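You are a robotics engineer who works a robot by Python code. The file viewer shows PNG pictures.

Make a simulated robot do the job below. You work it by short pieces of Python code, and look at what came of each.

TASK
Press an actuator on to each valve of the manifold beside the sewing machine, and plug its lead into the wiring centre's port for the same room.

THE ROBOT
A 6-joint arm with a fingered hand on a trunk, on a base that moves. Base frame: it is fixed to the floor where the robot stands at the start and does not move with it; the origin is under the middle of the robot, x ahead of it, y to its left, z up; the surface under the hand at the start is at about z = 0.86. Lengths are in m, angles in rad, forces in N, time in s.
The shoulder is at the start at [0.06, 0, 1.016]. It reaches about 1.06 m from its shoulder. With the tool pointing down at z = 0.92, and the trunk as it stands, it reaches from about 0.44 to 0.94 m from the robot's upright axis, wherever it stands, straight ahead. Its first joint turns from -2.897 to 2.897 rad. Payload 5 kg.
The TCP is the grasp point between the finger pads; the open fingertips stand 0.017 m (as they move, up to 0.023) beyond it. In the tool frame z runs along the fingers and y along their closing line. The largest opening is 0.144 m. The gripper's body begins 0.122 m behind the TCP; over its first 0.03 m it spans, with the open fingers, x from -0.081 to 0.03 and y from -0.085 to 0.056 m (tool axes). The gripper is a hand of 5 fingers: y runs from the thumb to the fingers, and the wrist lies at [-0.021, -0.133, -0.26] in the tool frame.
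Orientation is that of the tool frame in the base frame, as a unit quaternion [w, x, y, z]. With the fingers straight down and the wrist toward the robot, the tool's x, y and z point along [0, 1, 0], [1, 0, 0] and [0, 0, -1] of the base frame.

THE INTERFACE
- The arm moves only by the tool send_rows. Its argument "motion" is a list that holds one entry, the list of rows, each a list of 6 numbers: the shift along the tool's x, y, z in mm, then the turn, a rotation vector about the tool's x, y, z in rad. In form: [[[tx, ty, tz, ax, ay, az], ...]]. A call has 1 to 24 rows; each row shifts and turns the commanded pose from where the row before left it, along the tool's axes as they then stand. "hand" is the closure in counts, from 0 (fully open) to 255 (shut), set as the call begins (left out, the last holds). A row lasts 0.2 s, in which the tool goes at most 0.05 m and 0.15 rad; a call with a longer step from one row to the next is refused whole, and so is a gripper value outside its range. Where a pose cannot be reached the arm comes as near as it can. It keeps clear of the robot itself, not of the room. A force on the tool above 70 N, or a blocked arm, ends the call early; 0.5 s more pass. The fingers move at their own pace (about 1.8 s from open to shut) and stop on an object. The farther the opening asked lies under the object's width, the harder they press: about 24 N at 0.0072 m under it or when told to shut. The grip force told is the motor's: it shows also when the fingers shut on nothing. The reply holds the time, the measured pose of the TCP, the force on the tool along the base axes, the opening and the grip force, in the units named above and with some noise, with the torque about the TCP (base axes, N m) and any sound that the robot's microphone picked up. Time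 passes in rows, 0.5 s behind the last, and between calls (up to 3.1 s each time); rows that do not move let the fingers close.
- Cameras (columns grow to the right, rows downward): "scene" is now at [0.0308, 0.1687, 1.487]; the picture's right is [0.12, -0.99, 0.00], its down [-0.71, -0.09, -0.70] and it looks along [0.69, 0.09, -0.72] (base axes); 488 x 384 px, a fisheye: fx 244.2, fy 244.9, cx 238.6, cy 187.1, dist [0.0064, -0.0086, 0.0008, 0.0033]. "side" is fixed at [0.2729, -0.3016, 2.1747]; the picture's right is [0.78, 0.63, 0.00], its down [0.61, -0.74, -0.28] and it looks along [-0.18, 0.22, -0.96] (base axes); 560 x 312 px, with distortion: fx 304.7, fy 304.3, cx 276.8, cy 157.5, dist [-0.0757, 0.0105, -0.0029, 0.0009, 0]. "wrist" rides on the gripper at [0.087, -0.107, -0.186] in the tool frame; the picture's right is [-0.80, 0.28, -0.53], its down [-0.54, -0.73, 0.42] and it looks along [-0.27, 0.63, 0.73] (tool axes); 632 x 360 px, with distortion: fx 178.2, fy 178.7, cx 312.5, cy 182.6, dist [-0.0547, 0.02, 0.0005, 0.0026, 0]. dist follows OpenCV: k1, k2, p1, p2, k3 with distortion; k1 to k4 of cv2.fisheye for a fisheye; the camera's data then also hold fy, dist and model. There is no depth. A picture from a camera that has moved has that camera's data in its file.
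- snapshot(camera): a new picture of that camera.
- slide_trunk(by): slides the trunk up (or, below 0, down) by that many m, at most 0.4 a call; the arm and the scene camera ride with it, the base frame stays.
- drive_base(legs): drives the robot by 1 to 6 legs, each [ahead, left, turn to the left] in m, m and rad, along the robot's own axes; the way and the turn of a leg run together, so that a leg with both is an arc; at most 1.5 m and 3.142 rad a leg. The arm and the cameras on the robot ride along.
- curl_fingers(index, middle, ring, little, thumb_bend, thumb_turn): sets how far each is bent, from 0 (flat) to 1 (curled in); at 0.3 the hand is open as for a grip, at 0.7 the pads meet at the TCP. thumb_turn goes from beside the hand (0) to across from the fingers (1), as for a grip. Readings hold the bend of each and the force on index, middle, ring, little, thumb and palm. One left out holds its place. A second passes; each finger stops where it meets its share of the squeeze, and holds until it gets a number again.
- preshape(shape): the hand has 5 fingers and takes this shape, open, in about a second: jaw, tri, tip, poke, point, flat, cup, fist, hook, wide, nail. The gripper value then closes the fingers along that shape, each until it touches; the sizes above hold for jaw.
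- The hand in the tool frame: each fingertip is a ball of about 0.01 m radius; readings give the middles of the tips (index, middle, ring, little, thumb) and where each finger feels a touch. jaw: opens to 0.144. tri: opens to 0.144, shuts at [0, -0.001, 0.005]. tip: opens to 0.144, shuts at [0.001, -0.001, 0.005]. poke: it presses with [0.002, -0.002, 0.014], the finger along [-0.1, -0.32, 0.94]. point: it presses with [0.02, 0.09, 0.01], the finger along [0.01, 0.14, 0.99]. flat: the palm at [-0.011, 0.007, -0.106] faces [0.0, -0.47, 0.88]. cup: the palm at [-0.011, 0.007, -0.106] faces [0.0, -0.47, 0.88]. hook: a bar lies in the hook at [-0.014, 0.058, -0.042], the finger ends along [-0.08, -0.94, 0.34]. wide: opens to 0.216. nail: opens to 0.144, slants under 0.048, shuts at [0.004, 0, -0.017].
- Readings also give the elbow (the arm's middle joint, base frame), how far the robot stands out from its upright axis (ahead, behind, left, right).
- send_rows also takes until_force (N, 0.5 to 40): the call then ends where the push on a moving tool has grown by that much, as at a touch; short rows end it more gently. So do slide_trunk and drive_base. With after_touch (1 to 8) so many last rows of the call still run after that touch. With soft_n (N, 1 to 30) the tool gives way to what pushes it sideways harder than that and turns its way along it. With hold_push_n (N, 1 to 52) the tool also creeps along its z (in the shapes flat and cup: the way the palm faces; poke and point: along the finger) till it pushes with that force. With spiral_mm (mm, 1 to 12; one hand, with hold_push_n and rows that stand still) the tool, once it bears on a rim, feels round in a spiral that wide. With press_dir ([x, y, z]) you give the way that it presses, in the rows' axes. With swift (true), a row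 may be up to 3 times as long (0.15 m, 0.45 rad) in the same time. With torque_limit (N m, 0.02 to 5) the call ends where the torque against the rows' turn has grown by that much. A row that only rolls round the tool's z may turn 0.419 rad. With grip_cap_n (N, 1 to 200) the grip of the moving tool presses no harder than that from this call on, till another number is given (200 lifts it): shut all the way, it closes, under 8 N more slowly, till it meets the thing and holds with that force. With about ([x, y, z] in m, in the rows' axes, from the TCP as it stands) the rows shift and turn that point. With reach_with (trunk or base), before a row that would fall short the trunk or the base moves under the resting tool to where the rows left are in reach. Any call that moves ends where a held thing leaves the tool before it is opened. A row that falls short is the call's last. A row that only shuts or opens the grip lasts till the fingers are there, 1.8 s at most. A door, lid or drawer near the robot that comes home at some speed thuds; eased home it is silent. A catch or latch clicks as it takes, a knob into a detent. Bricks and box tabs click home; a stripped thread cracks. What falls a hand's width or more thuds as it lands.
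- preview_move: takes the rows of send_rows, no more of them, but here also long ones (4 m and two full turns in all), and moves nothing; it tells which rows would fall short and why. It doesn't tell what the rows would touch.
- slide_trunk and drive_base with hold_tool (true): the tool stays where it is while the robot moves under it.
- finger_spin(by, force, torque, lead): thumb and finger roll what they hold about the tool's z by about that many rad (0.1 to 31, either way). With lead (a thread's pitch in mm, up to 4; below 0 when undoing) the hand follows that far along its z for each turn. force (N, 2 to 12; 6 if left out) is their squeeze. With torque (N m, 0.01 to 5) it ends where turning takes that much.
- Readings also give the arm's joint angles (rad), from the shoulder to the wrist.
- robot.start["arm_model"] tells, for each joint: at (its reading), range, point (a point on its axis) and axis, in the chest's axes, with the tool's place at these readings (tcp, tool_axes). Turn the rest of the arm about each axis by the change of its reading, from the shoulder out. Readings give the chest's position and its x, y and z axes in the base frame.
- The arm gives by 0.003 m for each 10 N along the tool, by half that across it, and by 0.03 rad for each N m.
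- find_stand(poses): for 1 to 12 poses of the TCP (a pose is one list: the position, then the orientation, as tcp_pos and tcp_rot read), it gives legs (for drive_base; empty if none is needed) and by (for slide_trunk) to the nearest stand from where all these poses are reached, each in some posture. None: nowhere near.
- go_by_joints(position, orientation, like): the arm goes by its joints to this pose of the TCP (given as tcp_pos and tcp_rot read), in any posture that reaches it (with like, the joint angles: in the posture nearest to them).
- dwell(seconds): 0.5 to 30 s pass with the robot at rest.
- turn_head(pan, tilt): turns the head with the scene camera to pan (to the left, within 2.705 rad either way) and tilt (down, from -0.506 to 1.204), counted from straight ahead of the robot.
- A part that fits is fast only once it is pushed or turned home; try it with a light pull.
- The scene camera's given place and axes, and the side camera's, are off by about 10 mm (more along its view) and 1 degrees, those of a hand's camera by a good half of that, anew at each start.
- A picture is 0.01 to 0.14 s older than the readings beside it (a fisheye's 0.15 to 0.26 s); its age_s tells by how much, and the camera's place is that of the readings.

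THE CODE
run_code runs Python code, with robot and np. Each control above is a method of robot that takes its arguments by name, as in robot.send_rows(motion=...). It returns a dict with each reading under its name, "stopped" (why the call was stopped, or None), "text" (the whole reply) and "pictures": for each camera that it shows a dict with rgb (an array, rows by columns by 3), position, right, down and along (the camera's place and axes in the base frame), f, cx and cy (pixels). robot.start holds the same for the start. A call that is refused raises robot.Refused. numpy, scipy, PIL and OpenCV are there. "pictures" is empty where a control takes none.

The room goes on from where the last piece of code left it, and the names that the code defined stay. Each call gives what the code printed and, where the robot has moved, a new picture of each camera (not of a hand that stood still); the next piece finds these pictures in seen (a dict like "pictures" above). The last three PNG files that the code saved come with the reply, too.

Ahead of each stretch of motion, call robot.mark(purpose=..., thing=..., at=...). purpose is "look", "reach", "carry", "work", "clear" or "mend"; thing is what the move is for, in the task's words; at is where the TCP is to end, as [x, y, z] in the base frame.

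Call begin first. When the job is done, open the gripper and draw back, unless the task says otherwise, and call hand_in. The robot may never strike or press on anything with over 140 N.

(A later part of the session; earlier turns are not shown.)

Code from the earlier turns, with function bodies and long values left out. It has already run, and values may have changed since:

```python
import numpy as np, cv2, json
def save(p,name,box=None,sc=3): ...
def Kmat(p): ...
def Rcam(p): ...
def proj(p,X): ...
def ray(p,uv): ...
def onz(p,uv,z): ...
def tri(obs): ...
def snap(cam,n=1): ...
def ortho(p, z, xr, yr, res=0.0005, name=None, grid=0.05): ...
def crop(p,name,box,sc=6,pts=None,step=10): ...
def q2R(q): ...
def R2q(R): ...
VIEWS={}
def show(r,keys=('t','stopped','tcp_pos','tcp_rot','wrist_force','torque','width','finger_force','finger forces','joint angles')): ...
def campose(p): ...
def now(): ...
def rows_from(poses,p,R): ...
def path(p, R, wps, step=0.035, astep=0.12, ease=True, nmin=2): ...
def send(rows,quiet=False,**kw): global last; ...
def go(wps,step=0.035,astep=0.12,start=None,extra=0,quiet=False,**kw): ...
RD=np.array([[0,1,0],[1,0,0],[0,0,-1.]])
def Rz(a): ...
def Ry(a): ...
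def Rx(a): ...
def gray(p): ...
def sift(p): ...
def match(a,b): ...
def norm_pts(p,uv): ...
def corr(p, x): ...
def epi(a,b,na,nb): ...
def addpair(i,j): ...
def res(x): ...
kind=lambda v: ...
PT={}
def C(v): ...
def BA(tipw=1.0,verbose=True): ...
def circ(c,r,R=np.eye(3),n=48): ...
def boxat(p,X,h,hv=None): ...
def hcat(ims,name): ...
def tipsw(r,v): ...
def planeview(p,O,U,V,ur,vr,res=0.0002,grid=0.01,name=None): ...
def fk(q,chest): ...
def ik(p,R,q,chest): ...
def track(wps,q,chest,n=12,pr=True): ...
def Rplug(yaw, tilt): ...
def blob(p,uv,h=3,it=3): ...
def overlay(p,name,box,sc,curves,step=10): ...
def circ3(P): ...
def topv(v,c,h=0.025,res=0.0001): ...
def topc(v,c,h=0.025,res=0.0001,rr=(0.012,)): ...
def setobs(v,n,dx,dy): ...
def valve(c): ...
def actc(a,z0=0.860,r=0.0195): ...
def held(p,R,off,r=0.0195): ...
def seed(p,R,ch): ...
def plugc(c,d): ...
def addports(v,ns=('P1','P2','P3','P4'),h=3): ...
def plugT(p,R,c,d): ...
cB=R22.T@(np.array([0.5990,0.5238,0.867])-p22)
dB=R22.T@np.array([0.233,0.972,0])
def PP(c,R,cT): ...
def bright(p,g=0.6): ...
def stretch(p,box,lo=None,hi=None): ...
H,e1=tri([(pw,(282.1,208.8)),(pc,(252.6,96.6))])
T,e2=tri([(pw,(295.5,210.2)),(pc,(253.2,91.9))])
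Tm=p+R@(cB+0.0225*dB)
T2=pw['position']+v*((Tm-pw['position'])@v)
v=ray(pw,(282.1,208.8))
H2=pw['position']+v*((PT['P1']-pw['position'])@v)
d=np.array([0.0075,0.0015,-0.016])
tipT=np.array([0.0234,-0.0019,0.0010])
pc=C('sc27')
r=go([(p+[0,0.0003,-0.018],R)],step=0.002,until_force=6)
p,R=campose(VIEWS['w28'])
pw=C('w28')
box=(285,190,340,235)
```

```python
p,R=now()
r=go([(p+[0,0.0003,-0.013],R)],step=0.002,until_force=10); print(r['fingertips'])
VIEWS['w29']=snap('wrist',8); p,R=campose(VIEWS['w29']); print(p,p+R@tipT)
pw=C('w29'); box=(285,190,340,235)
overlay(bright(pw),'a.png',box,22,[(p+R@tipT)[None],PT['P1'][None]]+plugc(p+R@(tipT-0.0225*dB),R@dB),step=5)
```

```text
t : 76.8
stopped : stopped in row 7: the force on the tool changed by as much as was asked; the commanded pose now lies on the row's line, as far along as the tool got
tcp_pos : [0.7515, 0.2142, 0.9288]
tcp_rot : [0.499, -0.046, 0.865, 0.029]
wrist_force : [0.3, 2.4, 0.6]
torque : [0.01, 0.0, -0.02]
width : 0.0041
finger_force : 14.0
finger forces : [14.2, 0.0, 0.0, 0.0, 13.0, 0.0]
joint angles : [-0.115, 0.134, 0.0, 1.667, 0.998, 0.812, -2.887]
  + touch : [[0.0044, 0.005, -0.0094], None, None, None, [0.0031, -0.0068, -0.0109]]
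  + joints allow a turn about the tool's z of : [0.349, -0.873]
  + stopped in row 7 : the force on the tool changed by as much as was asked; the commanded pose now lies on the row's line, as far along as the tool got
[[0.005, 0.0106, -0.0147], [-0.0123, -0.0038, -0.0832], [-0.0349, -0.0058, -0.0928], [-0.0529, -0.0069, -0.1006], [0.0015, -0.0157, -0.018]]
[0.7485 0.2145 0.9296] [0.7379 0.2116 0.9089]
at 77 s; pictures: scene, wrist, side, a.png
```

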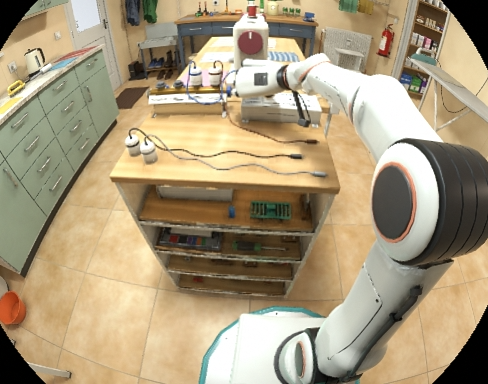

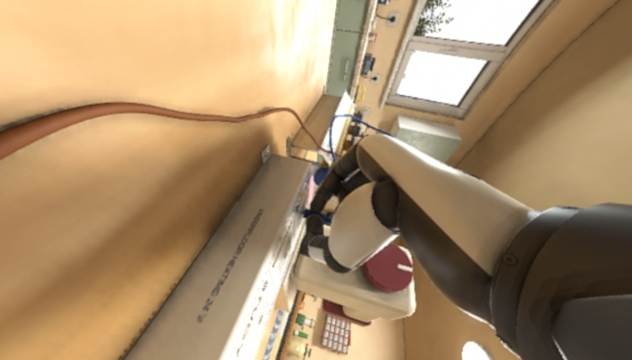

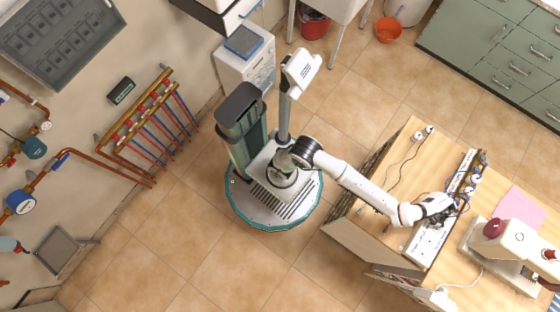

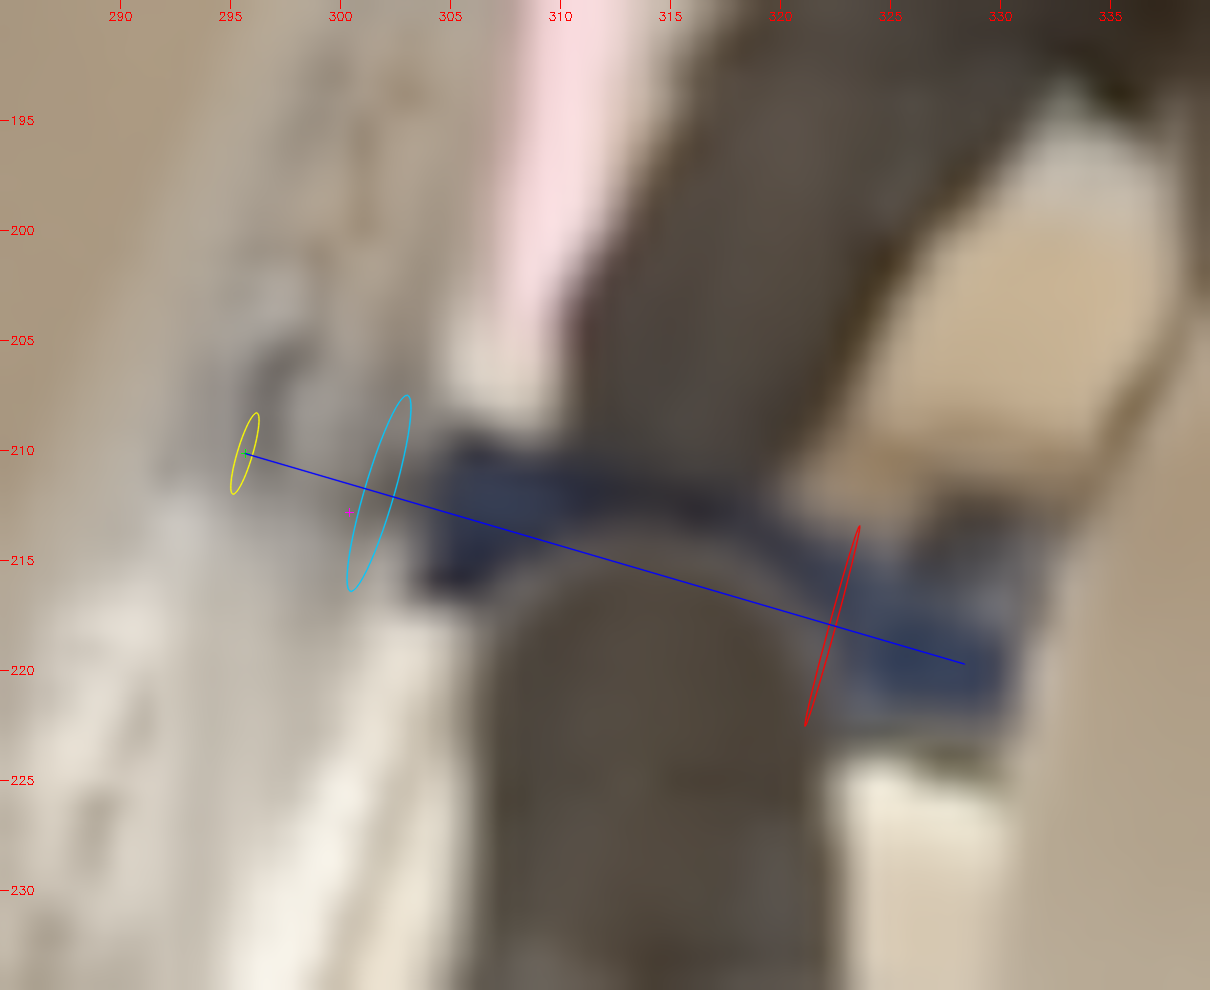

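```python
p,R=now()
r=go([(p+[0,0.0005,-0.016],R)],step=0.0025,until_force=15); print(r['fingertips'])
VIEWS['w30']=snap('wrist',8); p,R=campose(VIEWS['w30']); print(p,p+R@tipT)
pw=C('w30'); box=(285,190,340,235)
overlay(bright(pw),'a.png',box,22,[(p+R@tipT)[None],PT['P1'][None]]+plugc(p+R@(tipT-0.0225*dB),R@dB),step=5)
```

```text
t : 78.6
stopped : None
tcp_pos : [0.7495, 0.2141, 0.9215]
tcp_rot : [0.502, -0.046, 0.863, 0.031]
wrist_force : [0.8, 1.8, 15.9]
torque : [0.02, 0.16, -0.03]
width : 0.0047
finger_force : 13.6
finger forces : [17.7, 0.0, 0.0, 0.0, 14.0, 0.1]
joint angles : [-0.115, 0.138, 0.0, 1.688, 1.035, 0.799, -2.925]
  + touch : [[0.0059, 0.0051, -0.0091], None, None, None, [0.0038, -0.0072, -0.0111]]
  + joints allow a turn about the tool's z of : [0.175, -0.873]
  + heard : snap
[[0.0049, 0.0105, -0.0158], [-0.0123, -0.0038, -0.0832], [-0.0349, -0.0058, -0.0928], [-0.0529, -0.0069, -0.1006], [0.0027, -0.0147, -0.0183]]
[0.7487 0.2138 0.9222] [0.7382 0.2109 0.9014]
at 79 s; pictures: scene, wrist, side, a.png
```

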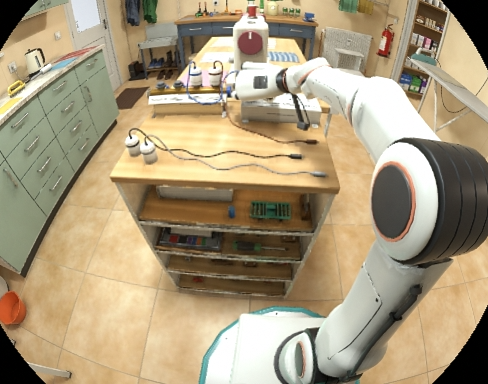

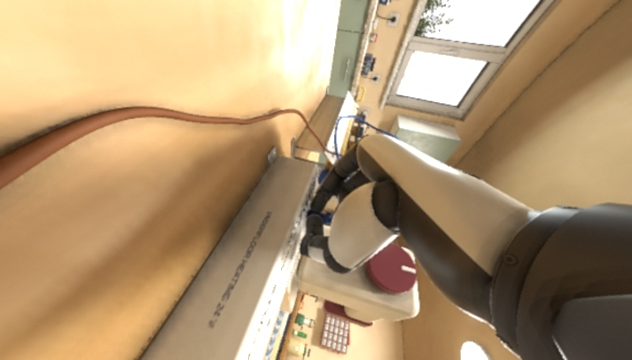

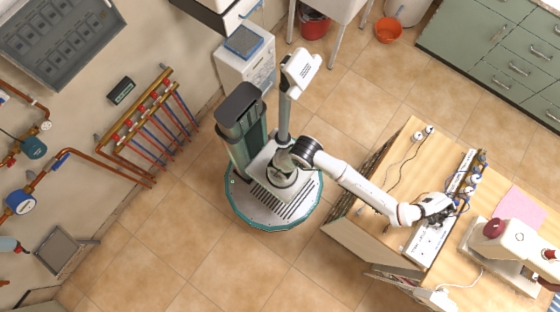

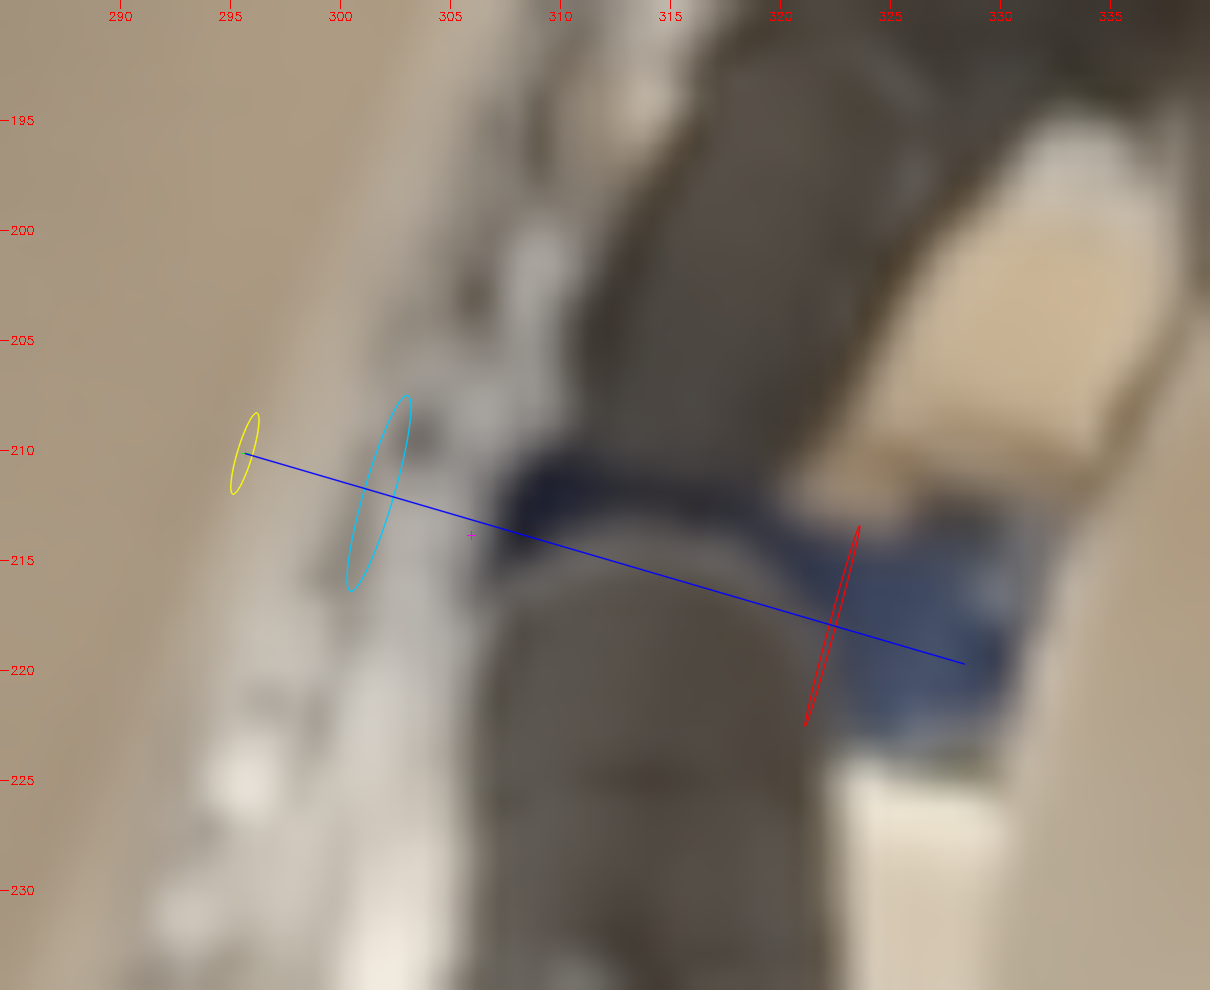

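```python
def wrow(R,d): return [*map(float,R.T@np.array(d)*1000),0.,0.,0.]
p,R=now()
r=send([wrow(R,[0,0,0.005]),wrow(R,[0,0,0.004]),wrow(R,[0,0,0.003]),[0.]*6,[0.]*6]); print(r['fingertips'])
VIEWS['w31']=snap('wrist',8); p,R=campose(VIEWS['w31']); print(p)
overlay(bright(C('w31')),'a.png',box,22,[PT['P1'][None]],step=5)
```

```text
t : 80.1
stopped : None
tcp_pos : [0.7514, 0.2147, 0.9238]
tcp_rot : [0.5, -0.047, 0.865, 0.029]
wrist_force : [-1.1, 0.6, -3.3]
torque : [-0.01, -0.06, -0.01]
width : 0.004
finger_force : 13.6
finger forces : [11.3, 0.0, 0.0, 0.0, 10.1, 0.1]
joint angles : [-0.115, 0.136, 0.0, 1.677, 1.014, 0.805, -2.904]
  + mean force : [-1.33, 0.68, -2.83]
  + touch : [[0.0051, 0.0035, -0.0094], None, None, None, [0.0048, -0.0069, -0.0117]]
  + joints allow a turn about the tool's z of : [0.349, -0.873]
[[0.0054, 0.011, -0.0148], [-0.0123, -0.0038, -0.0832], [-0.0349, -0.0058, -0.0928], [-0.0529, -0.0069, -0.1006], [0.0052, -0.015, -0.0184]]
[0.7487 0.2142 0.9238]
at 80 s; pictures: scene, wrist, side, a.png
```

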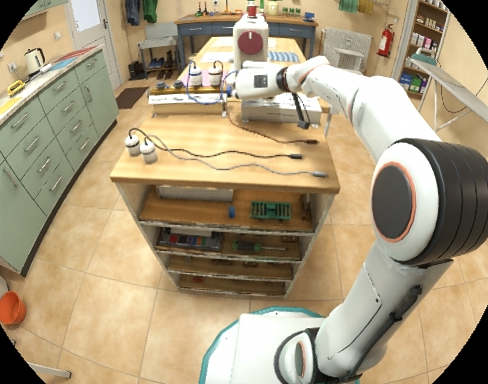

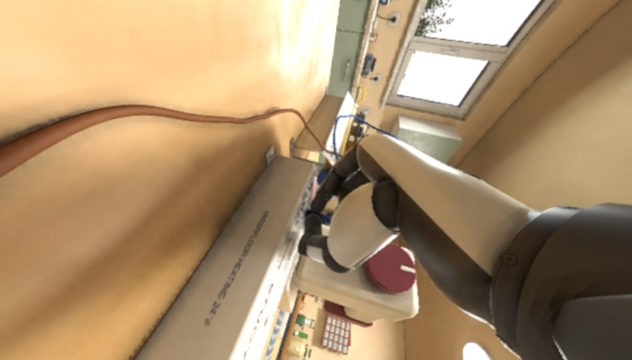

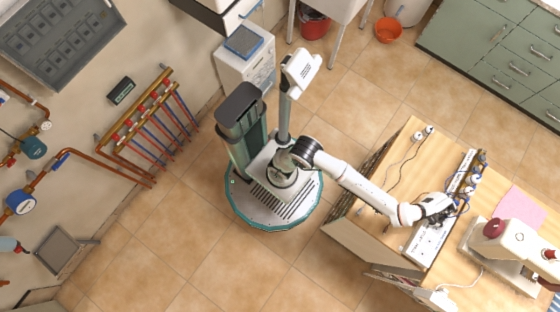

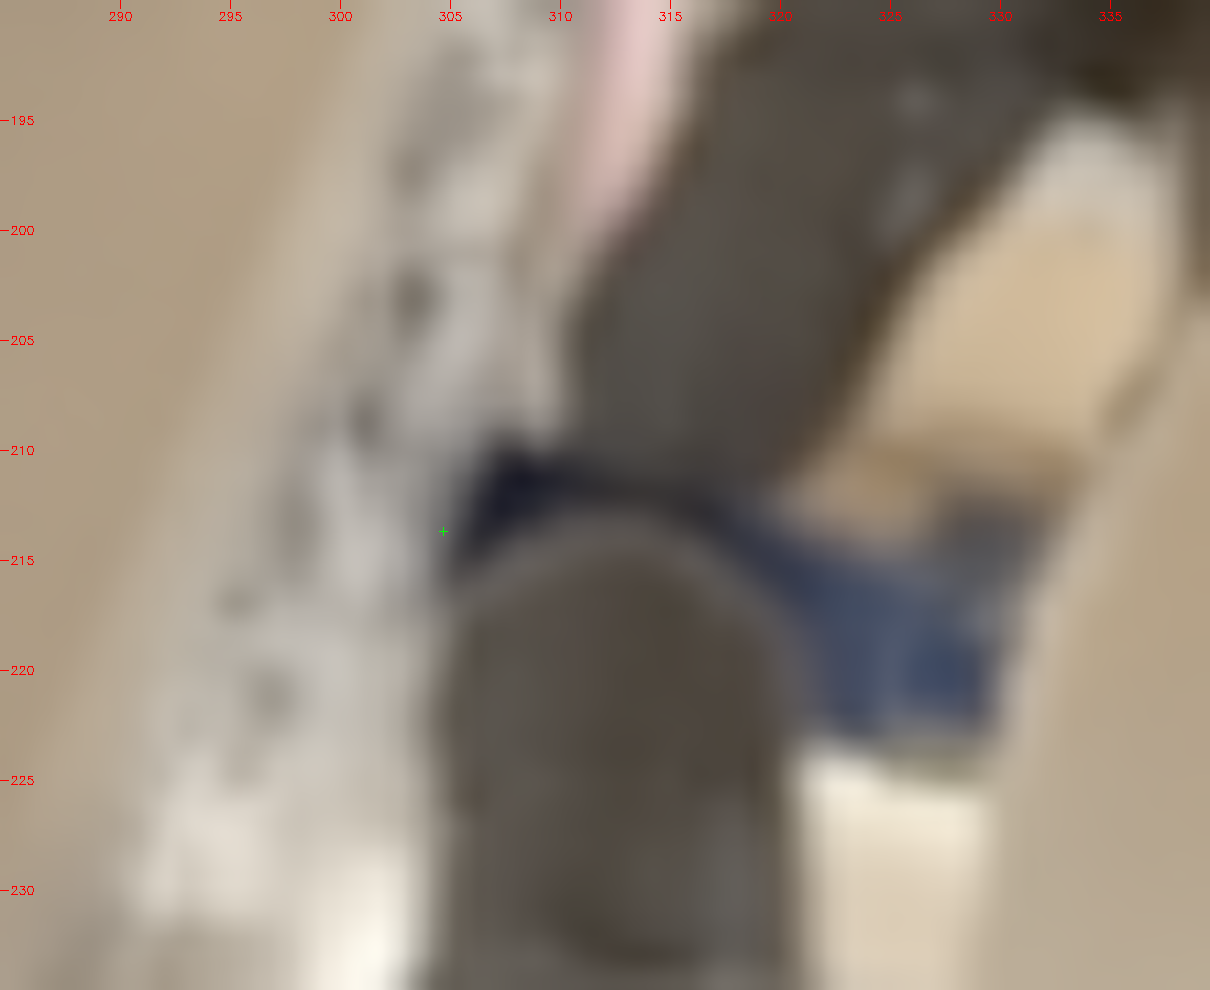

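```python
robot.mark(purpose='clear',thing='plug in the BATH port',at=[0.64,0.17,1.0])
p,R=now()
rows=[wrow(R,[0,0,-0.001]),[0.]*6]+path(p,R,[(p+[-0.03,-0.003,0.010],R),((0.67,0.185,0.975),Rplug(88,52)),((0.60,0.17,1.01),Rplug(62,30))],0.028,0.135)
r=send(rows,hand=208,grip_cap_n=200)
VIEWS['w32']=snap('wrist',6); VIEWS['sc32']=snap('scene',8); VIEWS['sd32']=snap('side',8)
crop(VIEWS['sc32'],'a.png',(105,45,345,195),6)
crop(VIEWS['sd32'],'b.png',(350,110,500,270),8)
ortho(C('w1'),0.863,(0.42,0.66),(-0.02,0.56),0.0004,'c.png',0.02)
```

```text
t : 82.7
stopped : None
tcp_pos : [0.601, 0.1703, 1.009]
tcp_rot : [0.251, 0.238, 0.936, -0.064]
wrist_force : [0.1, 0.6, 0.1]
torque : [-0.01, 0.02, 0.02]
width : 0.0277
finger_force : 0.1
finger forces : [0.0, 0.0, 0.0, 0.0, 0.0, 0.0]
joint angles : [-0.272, -0.124, 0.0, 1.536, -0.108, 1.105, -1.328]
  + joints allow a turn about the tool's z of : [2.967, -1.222]
at 83 s; pictures: scene, wrist, side, a.png, b.png, c.png
```

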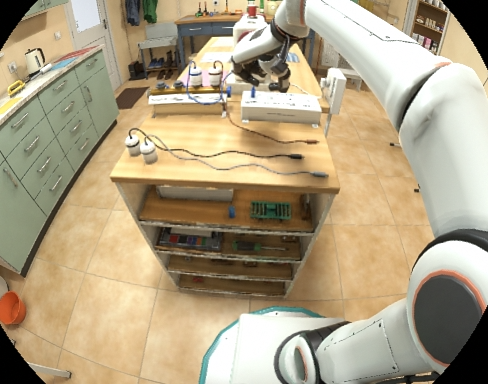

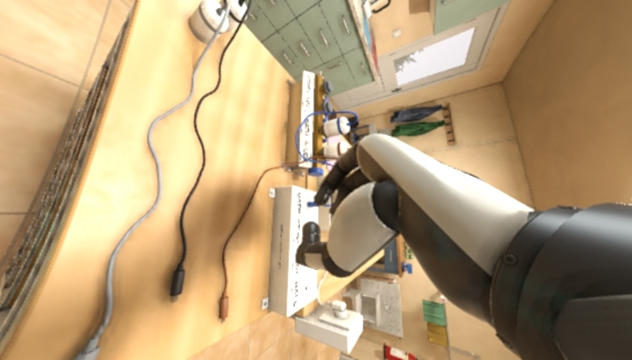

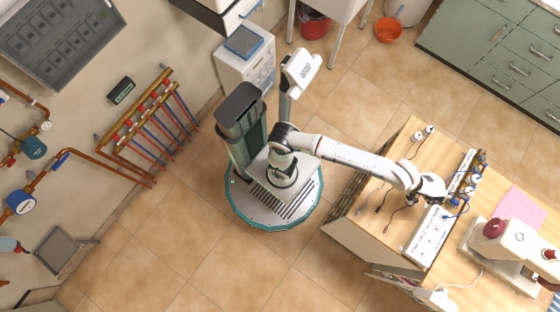

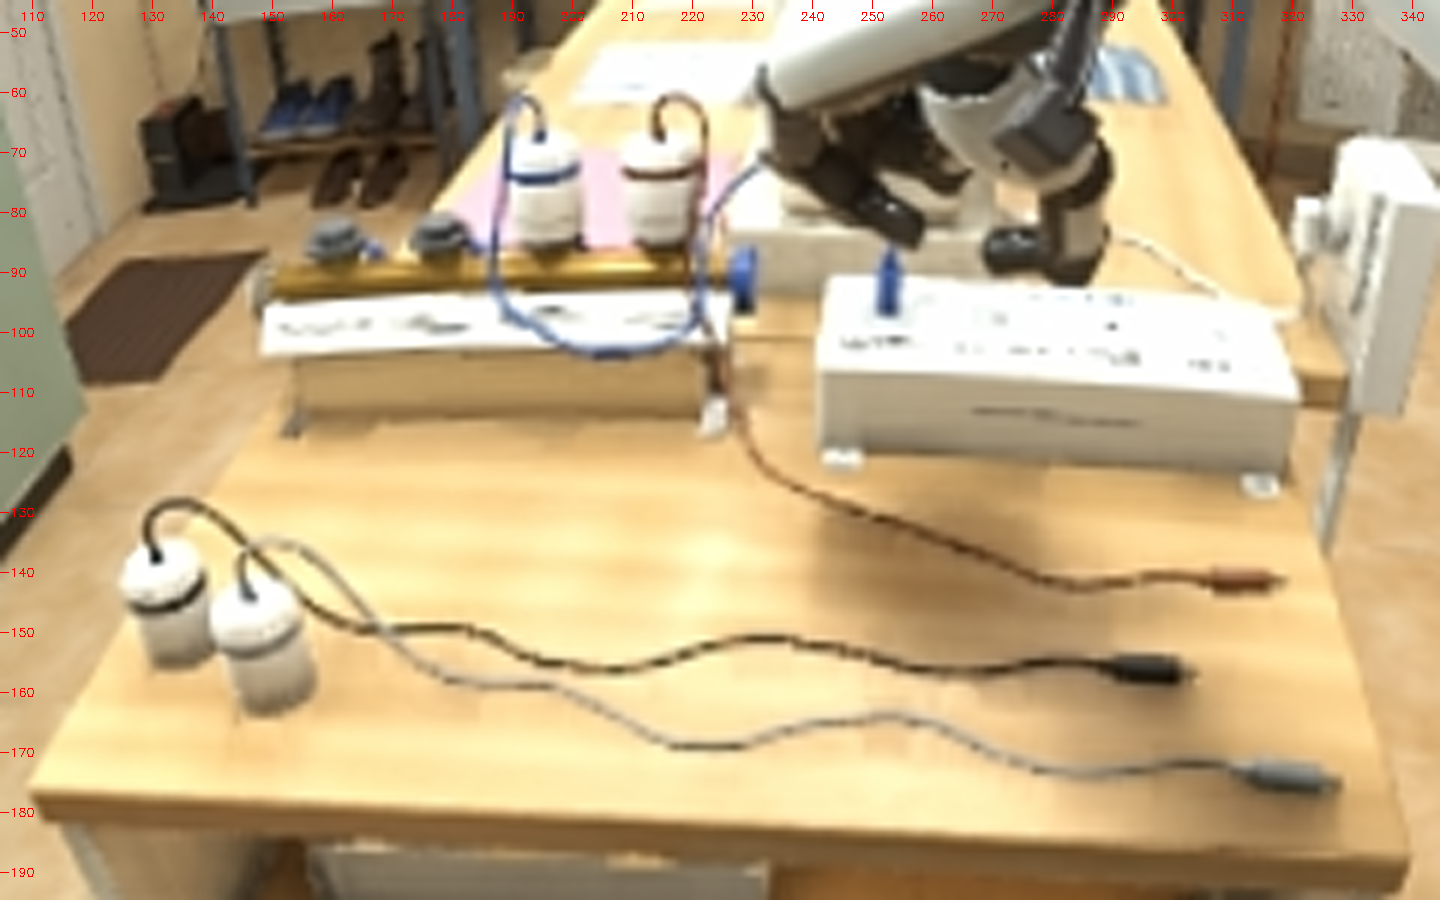

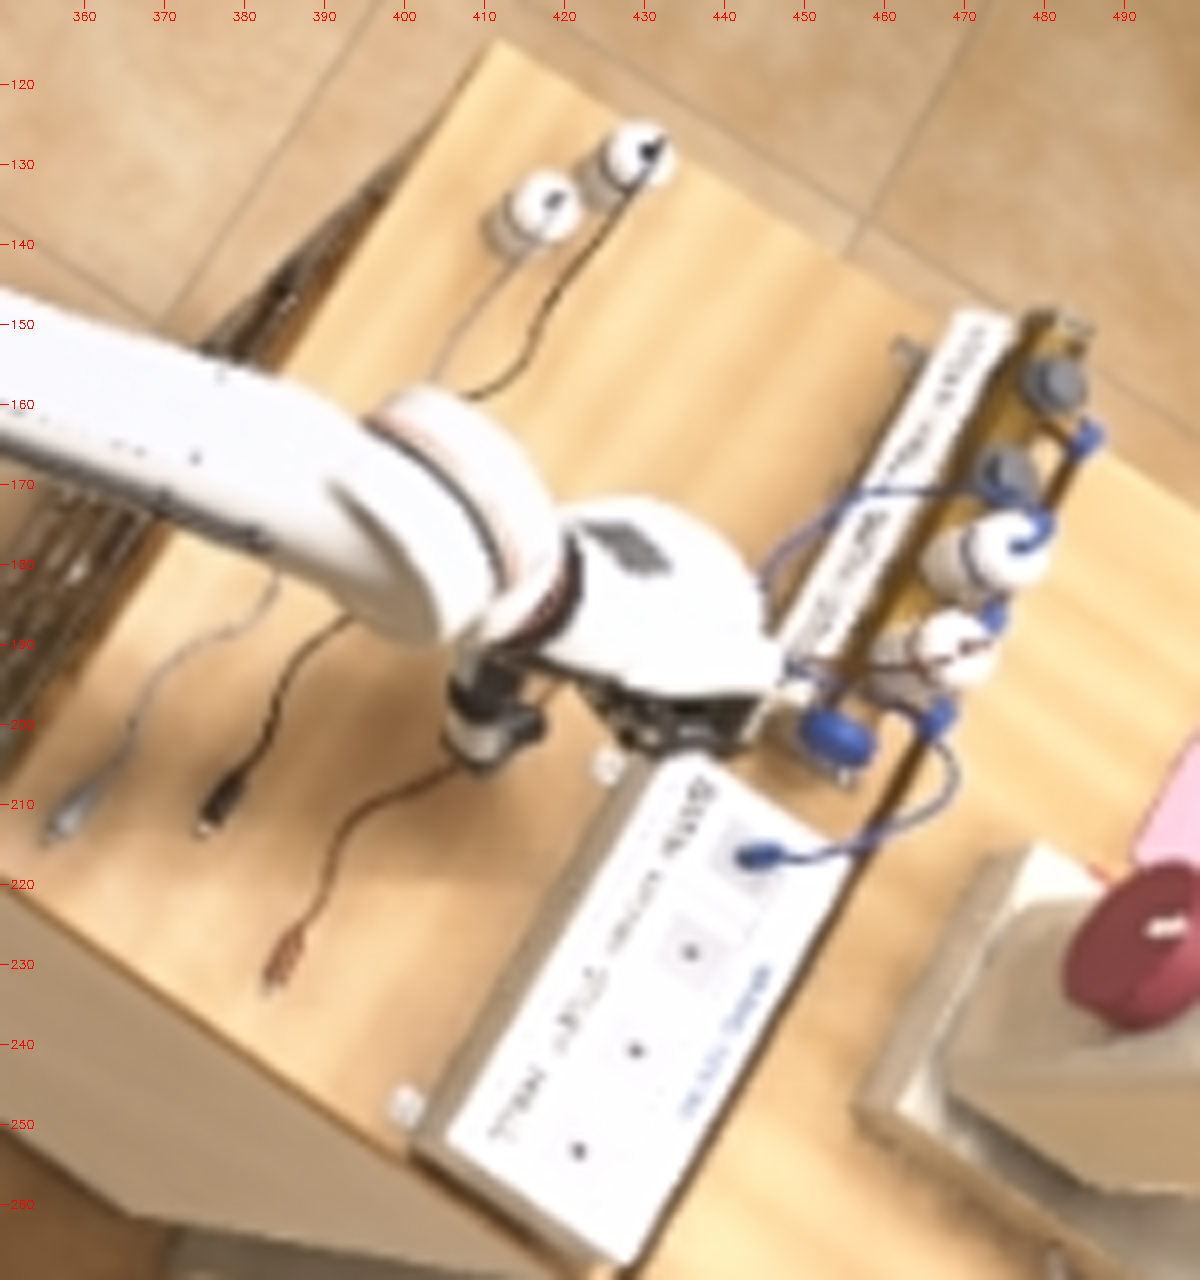

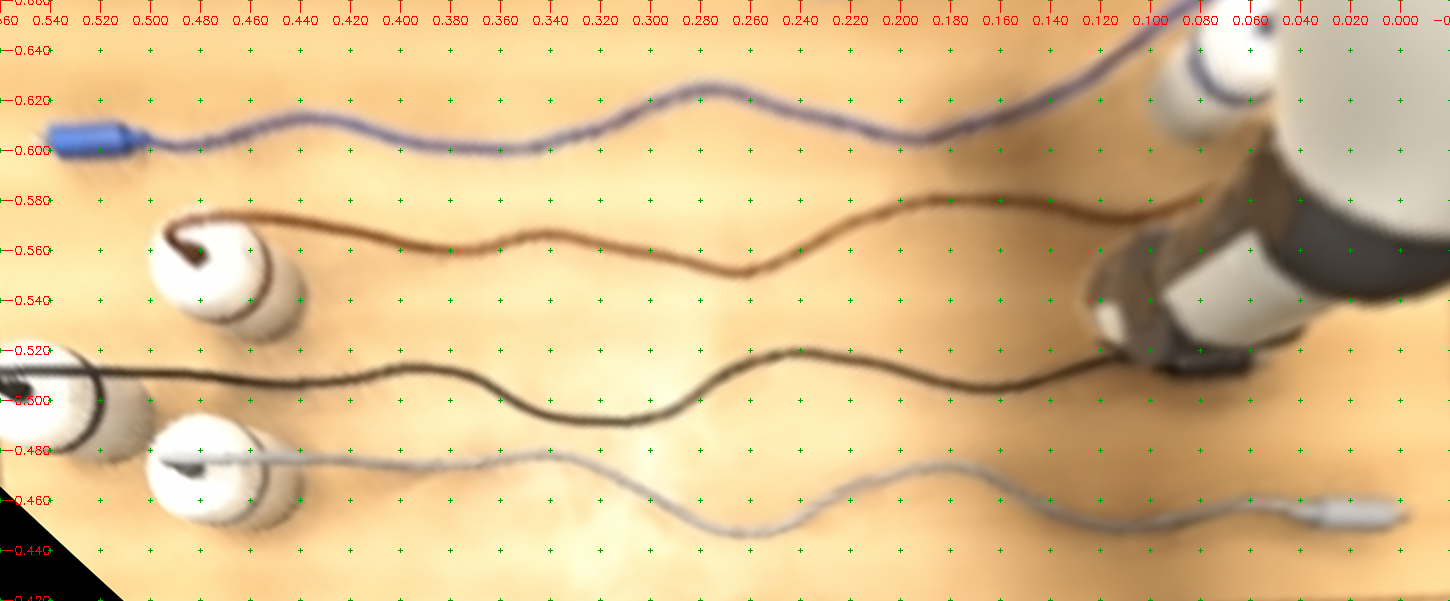

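```python
p,R=campose(VIEWS['w32']); pc=C('sc32')
cam=C('w32')['position']; print('cam true in tool',R.T@(cam-p))
pip=[np.array(x) for x in [(-0.013,0.02,-0.043),(-0.036,0.02,-0.047),(-0.058,0.015,-0.055)]]
def ball(p_,c,r):
    v=np.array(c)-p_['position']; v/=np.linalg.norm(v); a=np.cross(v,[0,0,1.]); a/=np.linalg.norm(a); return circ(c,r,np.stack([a,np.cross(v,a),v],1))
overlay(pc,'a.png',(225,40,305,100),16,[ball(pc,p+R@x,0.01) for x in pip]+[ball(pc,cam,0.02),ball(pc,p+R@np.array([0.004,0.024,-0.016]),0.01),ball(pc,p+R@np.array([0.003,-0.025,-0.018]),0.011)])
p,R=campose(VIEWS['w27']); pc=C('sc27'); cam=C('w27')['position']
overlay(pc,'b.png',(270,70,340,135),14,[ball(pc,cam,0.02)]); print(cam, C('w30')['position'])
p,R=campose(VIEWS['w1']); pc=C('sc1')
overlay(pc,'c.png',(240,110,300,160),18,[ball(pc,p+R@x,0.01) for x in pip]+[ball(pc,p+R@np.array([-0.0133,0.0512,0.0047]),0.01)])
```

```text
cam true in tool [ 0.0881 -0.1137 -0.1994]
[0.5467 0.0777 0.9637] [0.5457 0.0768 0.9434]
at 83 s; pictures: a.png, b.png, c.png
```

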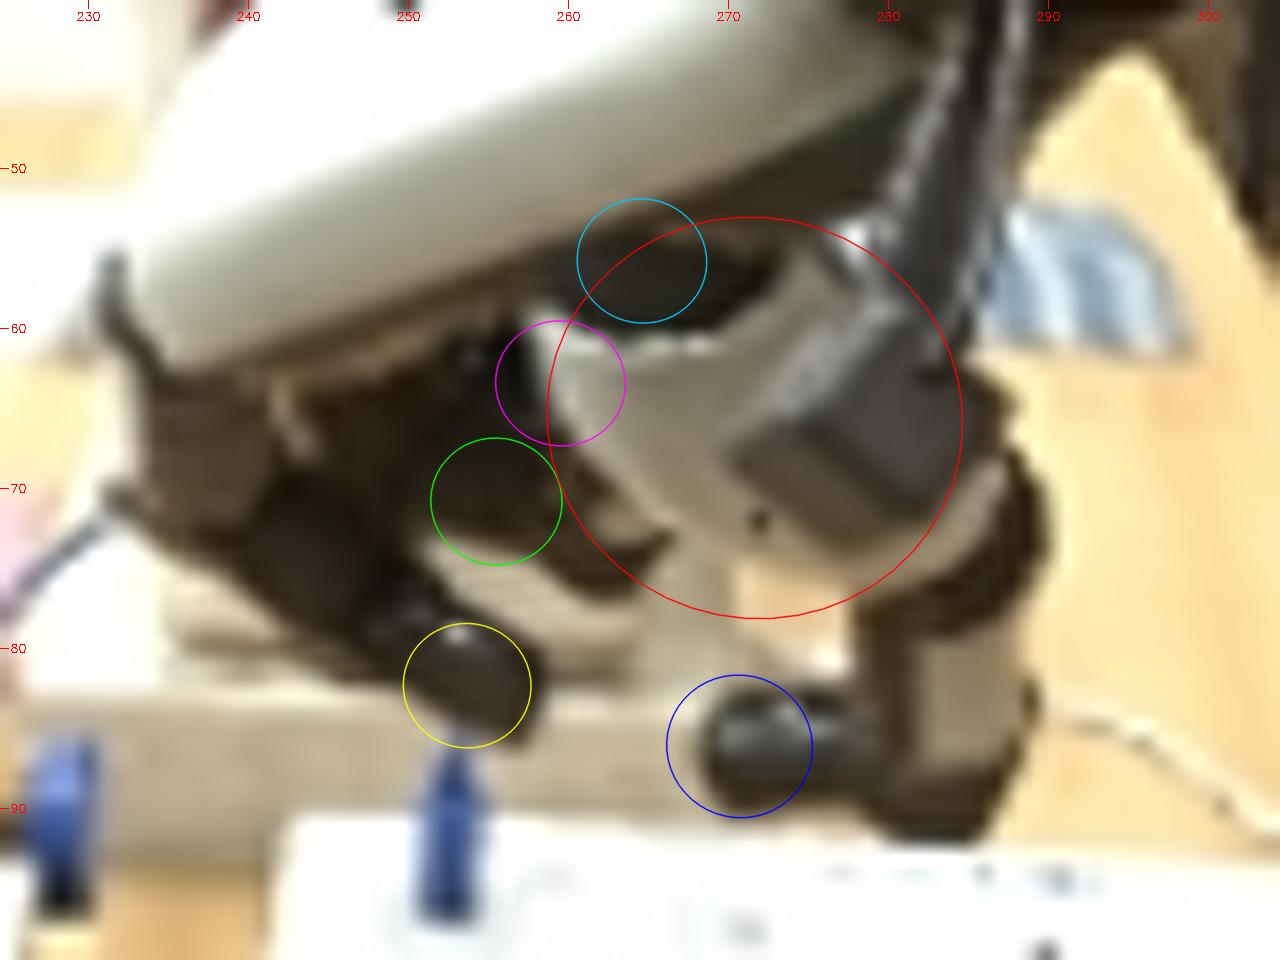

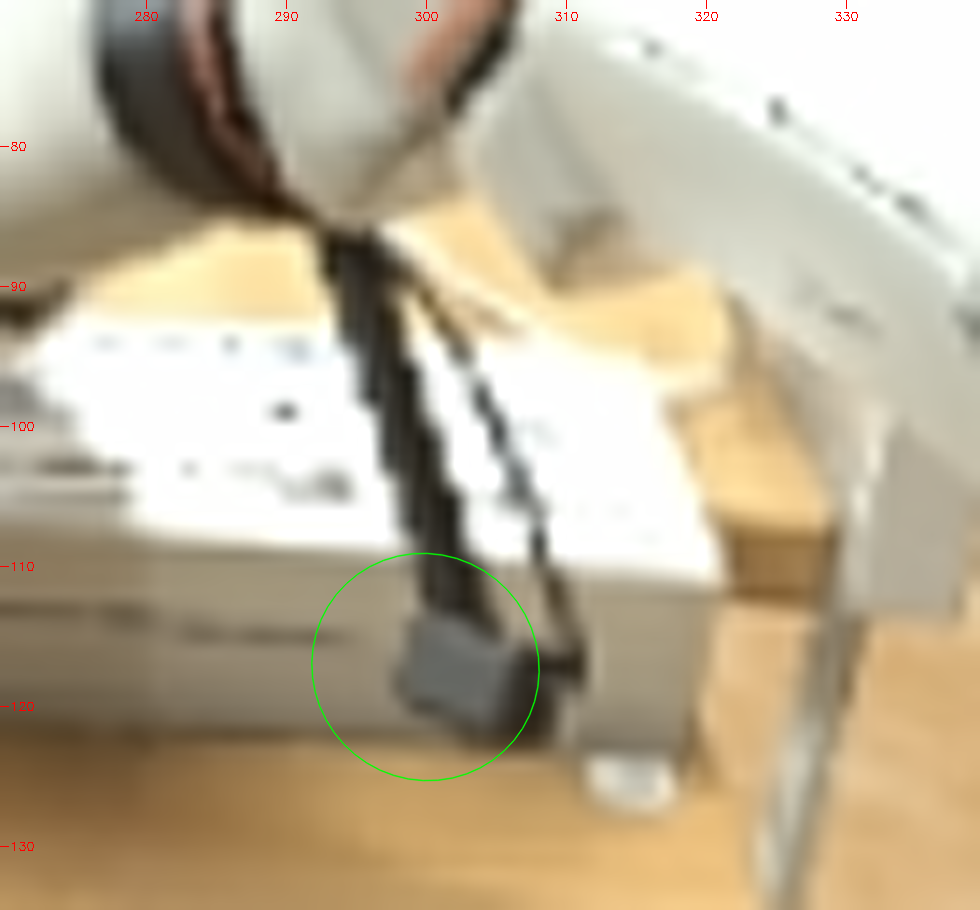

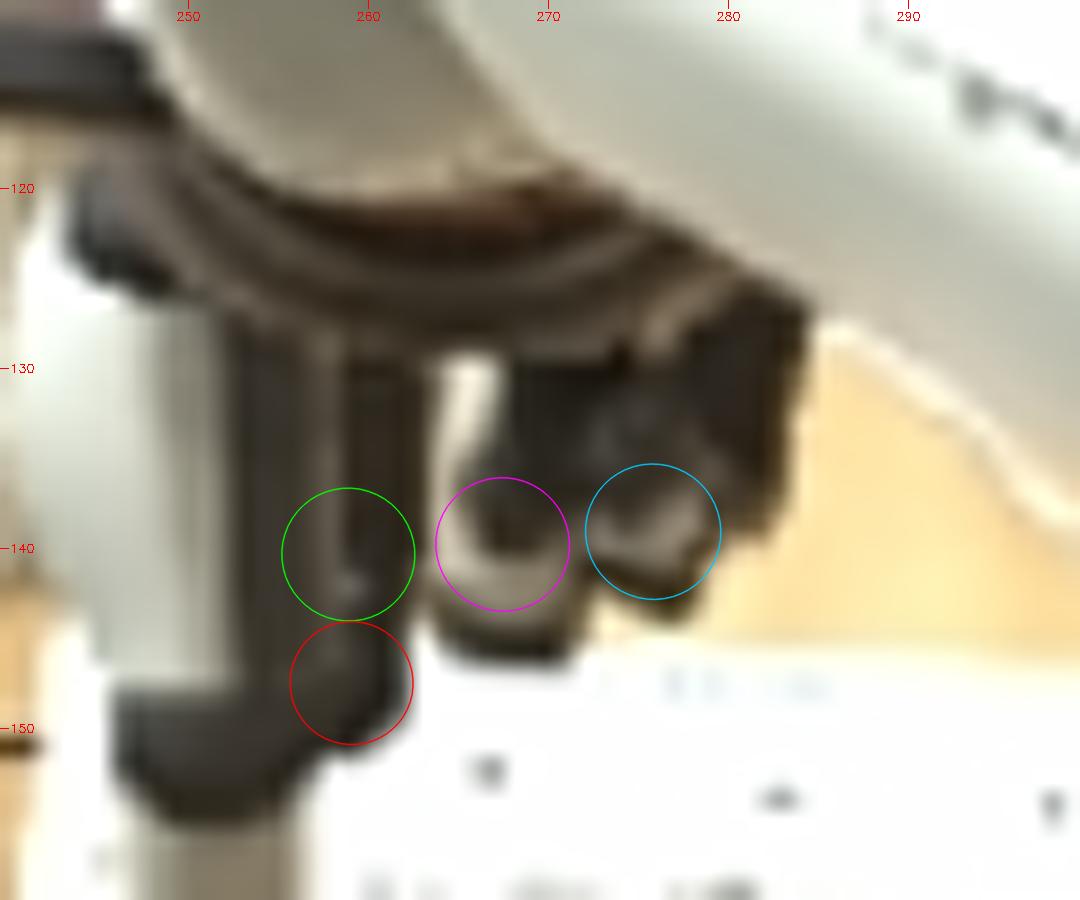

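```python
A=PT['Ablack'].copy(); Ra=Rz(15)@RD
t=np.array([A[0],A[1],0.894])-Ra@np.array([0.002,0.0,0])
robot.mark(purpose='reach',thing='actuator with the black lead',at=[float(a) for a in t])
r=robot.preshape(shape='tri')
r=go([((0.54,0.36,1.02),Rplug(35,12)),(t+[0.003,-0.012,0.095],Ra),(t+[0,0,0.045],Ra)],hand=148)
VIEWS['w33']=snap('wrist',4); p,R=campose(VIEWS['w33']); print(p,t)
overlay(C('w33'),'a.png',(250,170,360,300),8,actc(A,0.8615)+actc(PT['Agrey'],0.8615)+tipsw(r,VIEWS['w33']))
```

```text
t : 86.9
stopped : None
tcp_pos : [0.4915, 0.5186, 0.9373]
tcp_rot : [-0.002, 0.605, 0.796, -0.001]
wrist_force : [0.4, 0.9, -0.6]
torque : [0.03, -0.02, -0.01]
width : 0.059
finger_force : 0.1
finger forces : [0.0, 0.0, 0.1, 0.0, 0.1, 0.0]
joint angles : [-0.977, 0.33, 0.0, 1.115, -0.84, 1.433, 0.351]
  + joints allow a turn about the tool's z of : [0.698, -1.571]
[0.4911 0.5182 0.9379] [0.4934 0.5177 0.894 ]
at 87 s; pictures: scene, wrist, side, a.png
```

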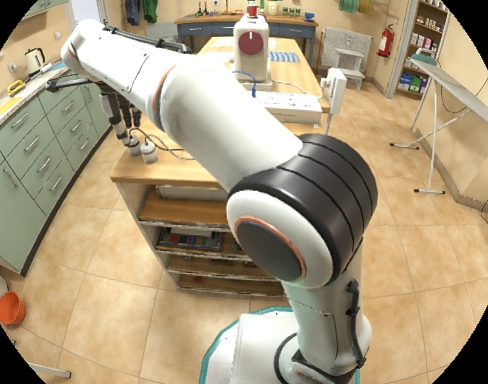

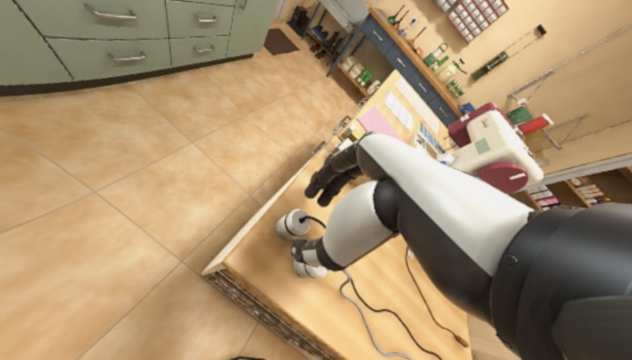

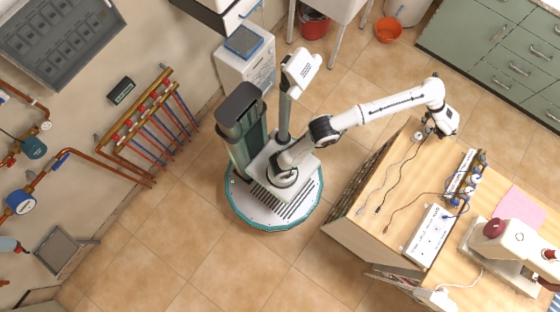

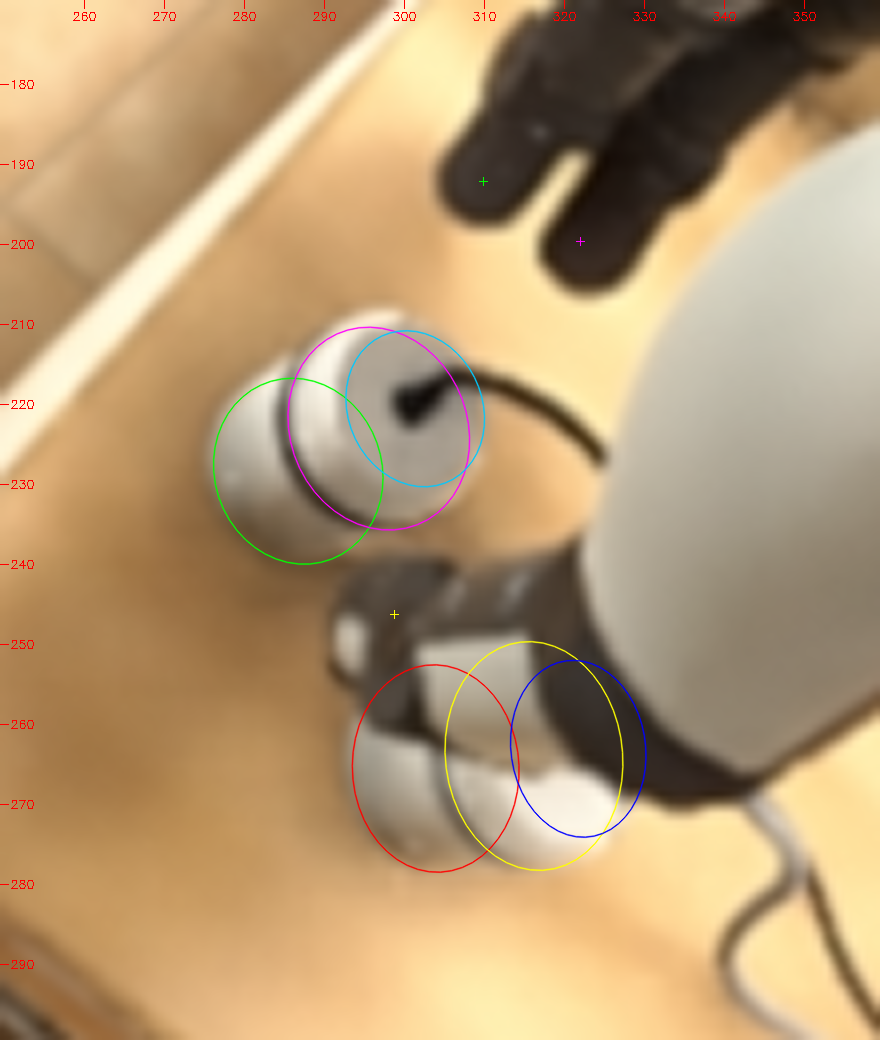

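```python
r=go([(t+[0,0,0.018],Ra),(t+[0,0,0.001],Ra)],step=0.008,until_force=8,quiet=True); print(r['stopped'],r['wrist_force'],now()[0])
assert not r['stopped']
r=send([[0.]*6]*4,hand=255,quiet=True); print(r['finger forces'],r.get('touch'))
assert min(r['finger forces'][0],r['finger forces'][1])>2
p,R=now(); cg,rg=circ3([x for x in r['touch'] if x]); off=np.array([cg[0],cg[1],p[2]-0.8605]); print(off,rg)
Rv=Rz(8)@RD; tgt=PT['V2']+[0,0,0.009]-Rv@off
robot.mark(purpose='carry',thing='actuator with the black lead to the HALL valve',at=[float(a) for a in tgt-[0,0,0.014]])
r=robot.slide_trunk(by=0.17); print(r['stopped'],r['tcp_pos'],r['finger forces'],r['chest position'])
r=go([((0.65,0.475,1.055),Rz(10)@RD),(tgt+[-0.008,0.003,0.016],Rv),(tgt,Rv)],step=0.035)
VIEWS['w34']=snap('wrist',4); p,R=campose(VIEWS['w34']); print(p,tgt); print(circ3([x for x in r['touch'] if x]))
overlay(C('w34'),'a.png',(240,165,335,245),14,held(p,R,off)+valve(PT['V2'])+valve(PT['V1']))
print('held base',p+R@off,PT['V2'])
```

```text
None [-0.8, -0.5, -0.7] [0.4946 0.5167 0.8962]
[9.1, 6.4, 0.1, 0.1, 15.5, 0.0] [[0.0098, 0.0189, 0.006], [-0.0063, 0.017, 0.0051], None, None, [0.0002, -0.0184, 0.0036]]
[0.0038 0.0006 0.0359] 0.019297451457242088
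None [0.4942, 0.5178, 1.0628] [12.7, 9.7, 0.1, 0.0, 21.4, 0.1] [0.0015, 0.0014, 0.9578]
t : 96.7
stopped : None
tcp_pos : [0.7345, 0.4484, 1.0113]
tcp_rot : [0.0, 0.656, 0.755, 0.005]
wrist_force : [0.2, 1.1, -0.4]
torque : [-0.02, 0.03, 0.01]
width : 0.0285
finger_force : 23.5
finger forces : [13.1, 9.7, 0.0, 0.1, 21.4, 0.1]
joint angles : [-0.641, 0.775, 0.0, 0.672, -0.696, 1.323, 0.187]
  + touch : [[0.0094, 0.0203, 0.0057], [-0.0075, 0.0171, 0.0052], None, None, [0.0001, -0.0169, 0.004]]
  + joints allow a turn about the tool's z of : [0.175, -0.873]
[0.7351 0.4475 1.0133] [0.7346 0.4496 1.0129]
(array([0.0041, 0.0019]), np.float64(0.019182746824729677))
held base [0.7354 0.4515 0.9774] [0.7346 0.4535 0.968 ]
at 97 s; pictures: scene, wrist, side, a.png
```

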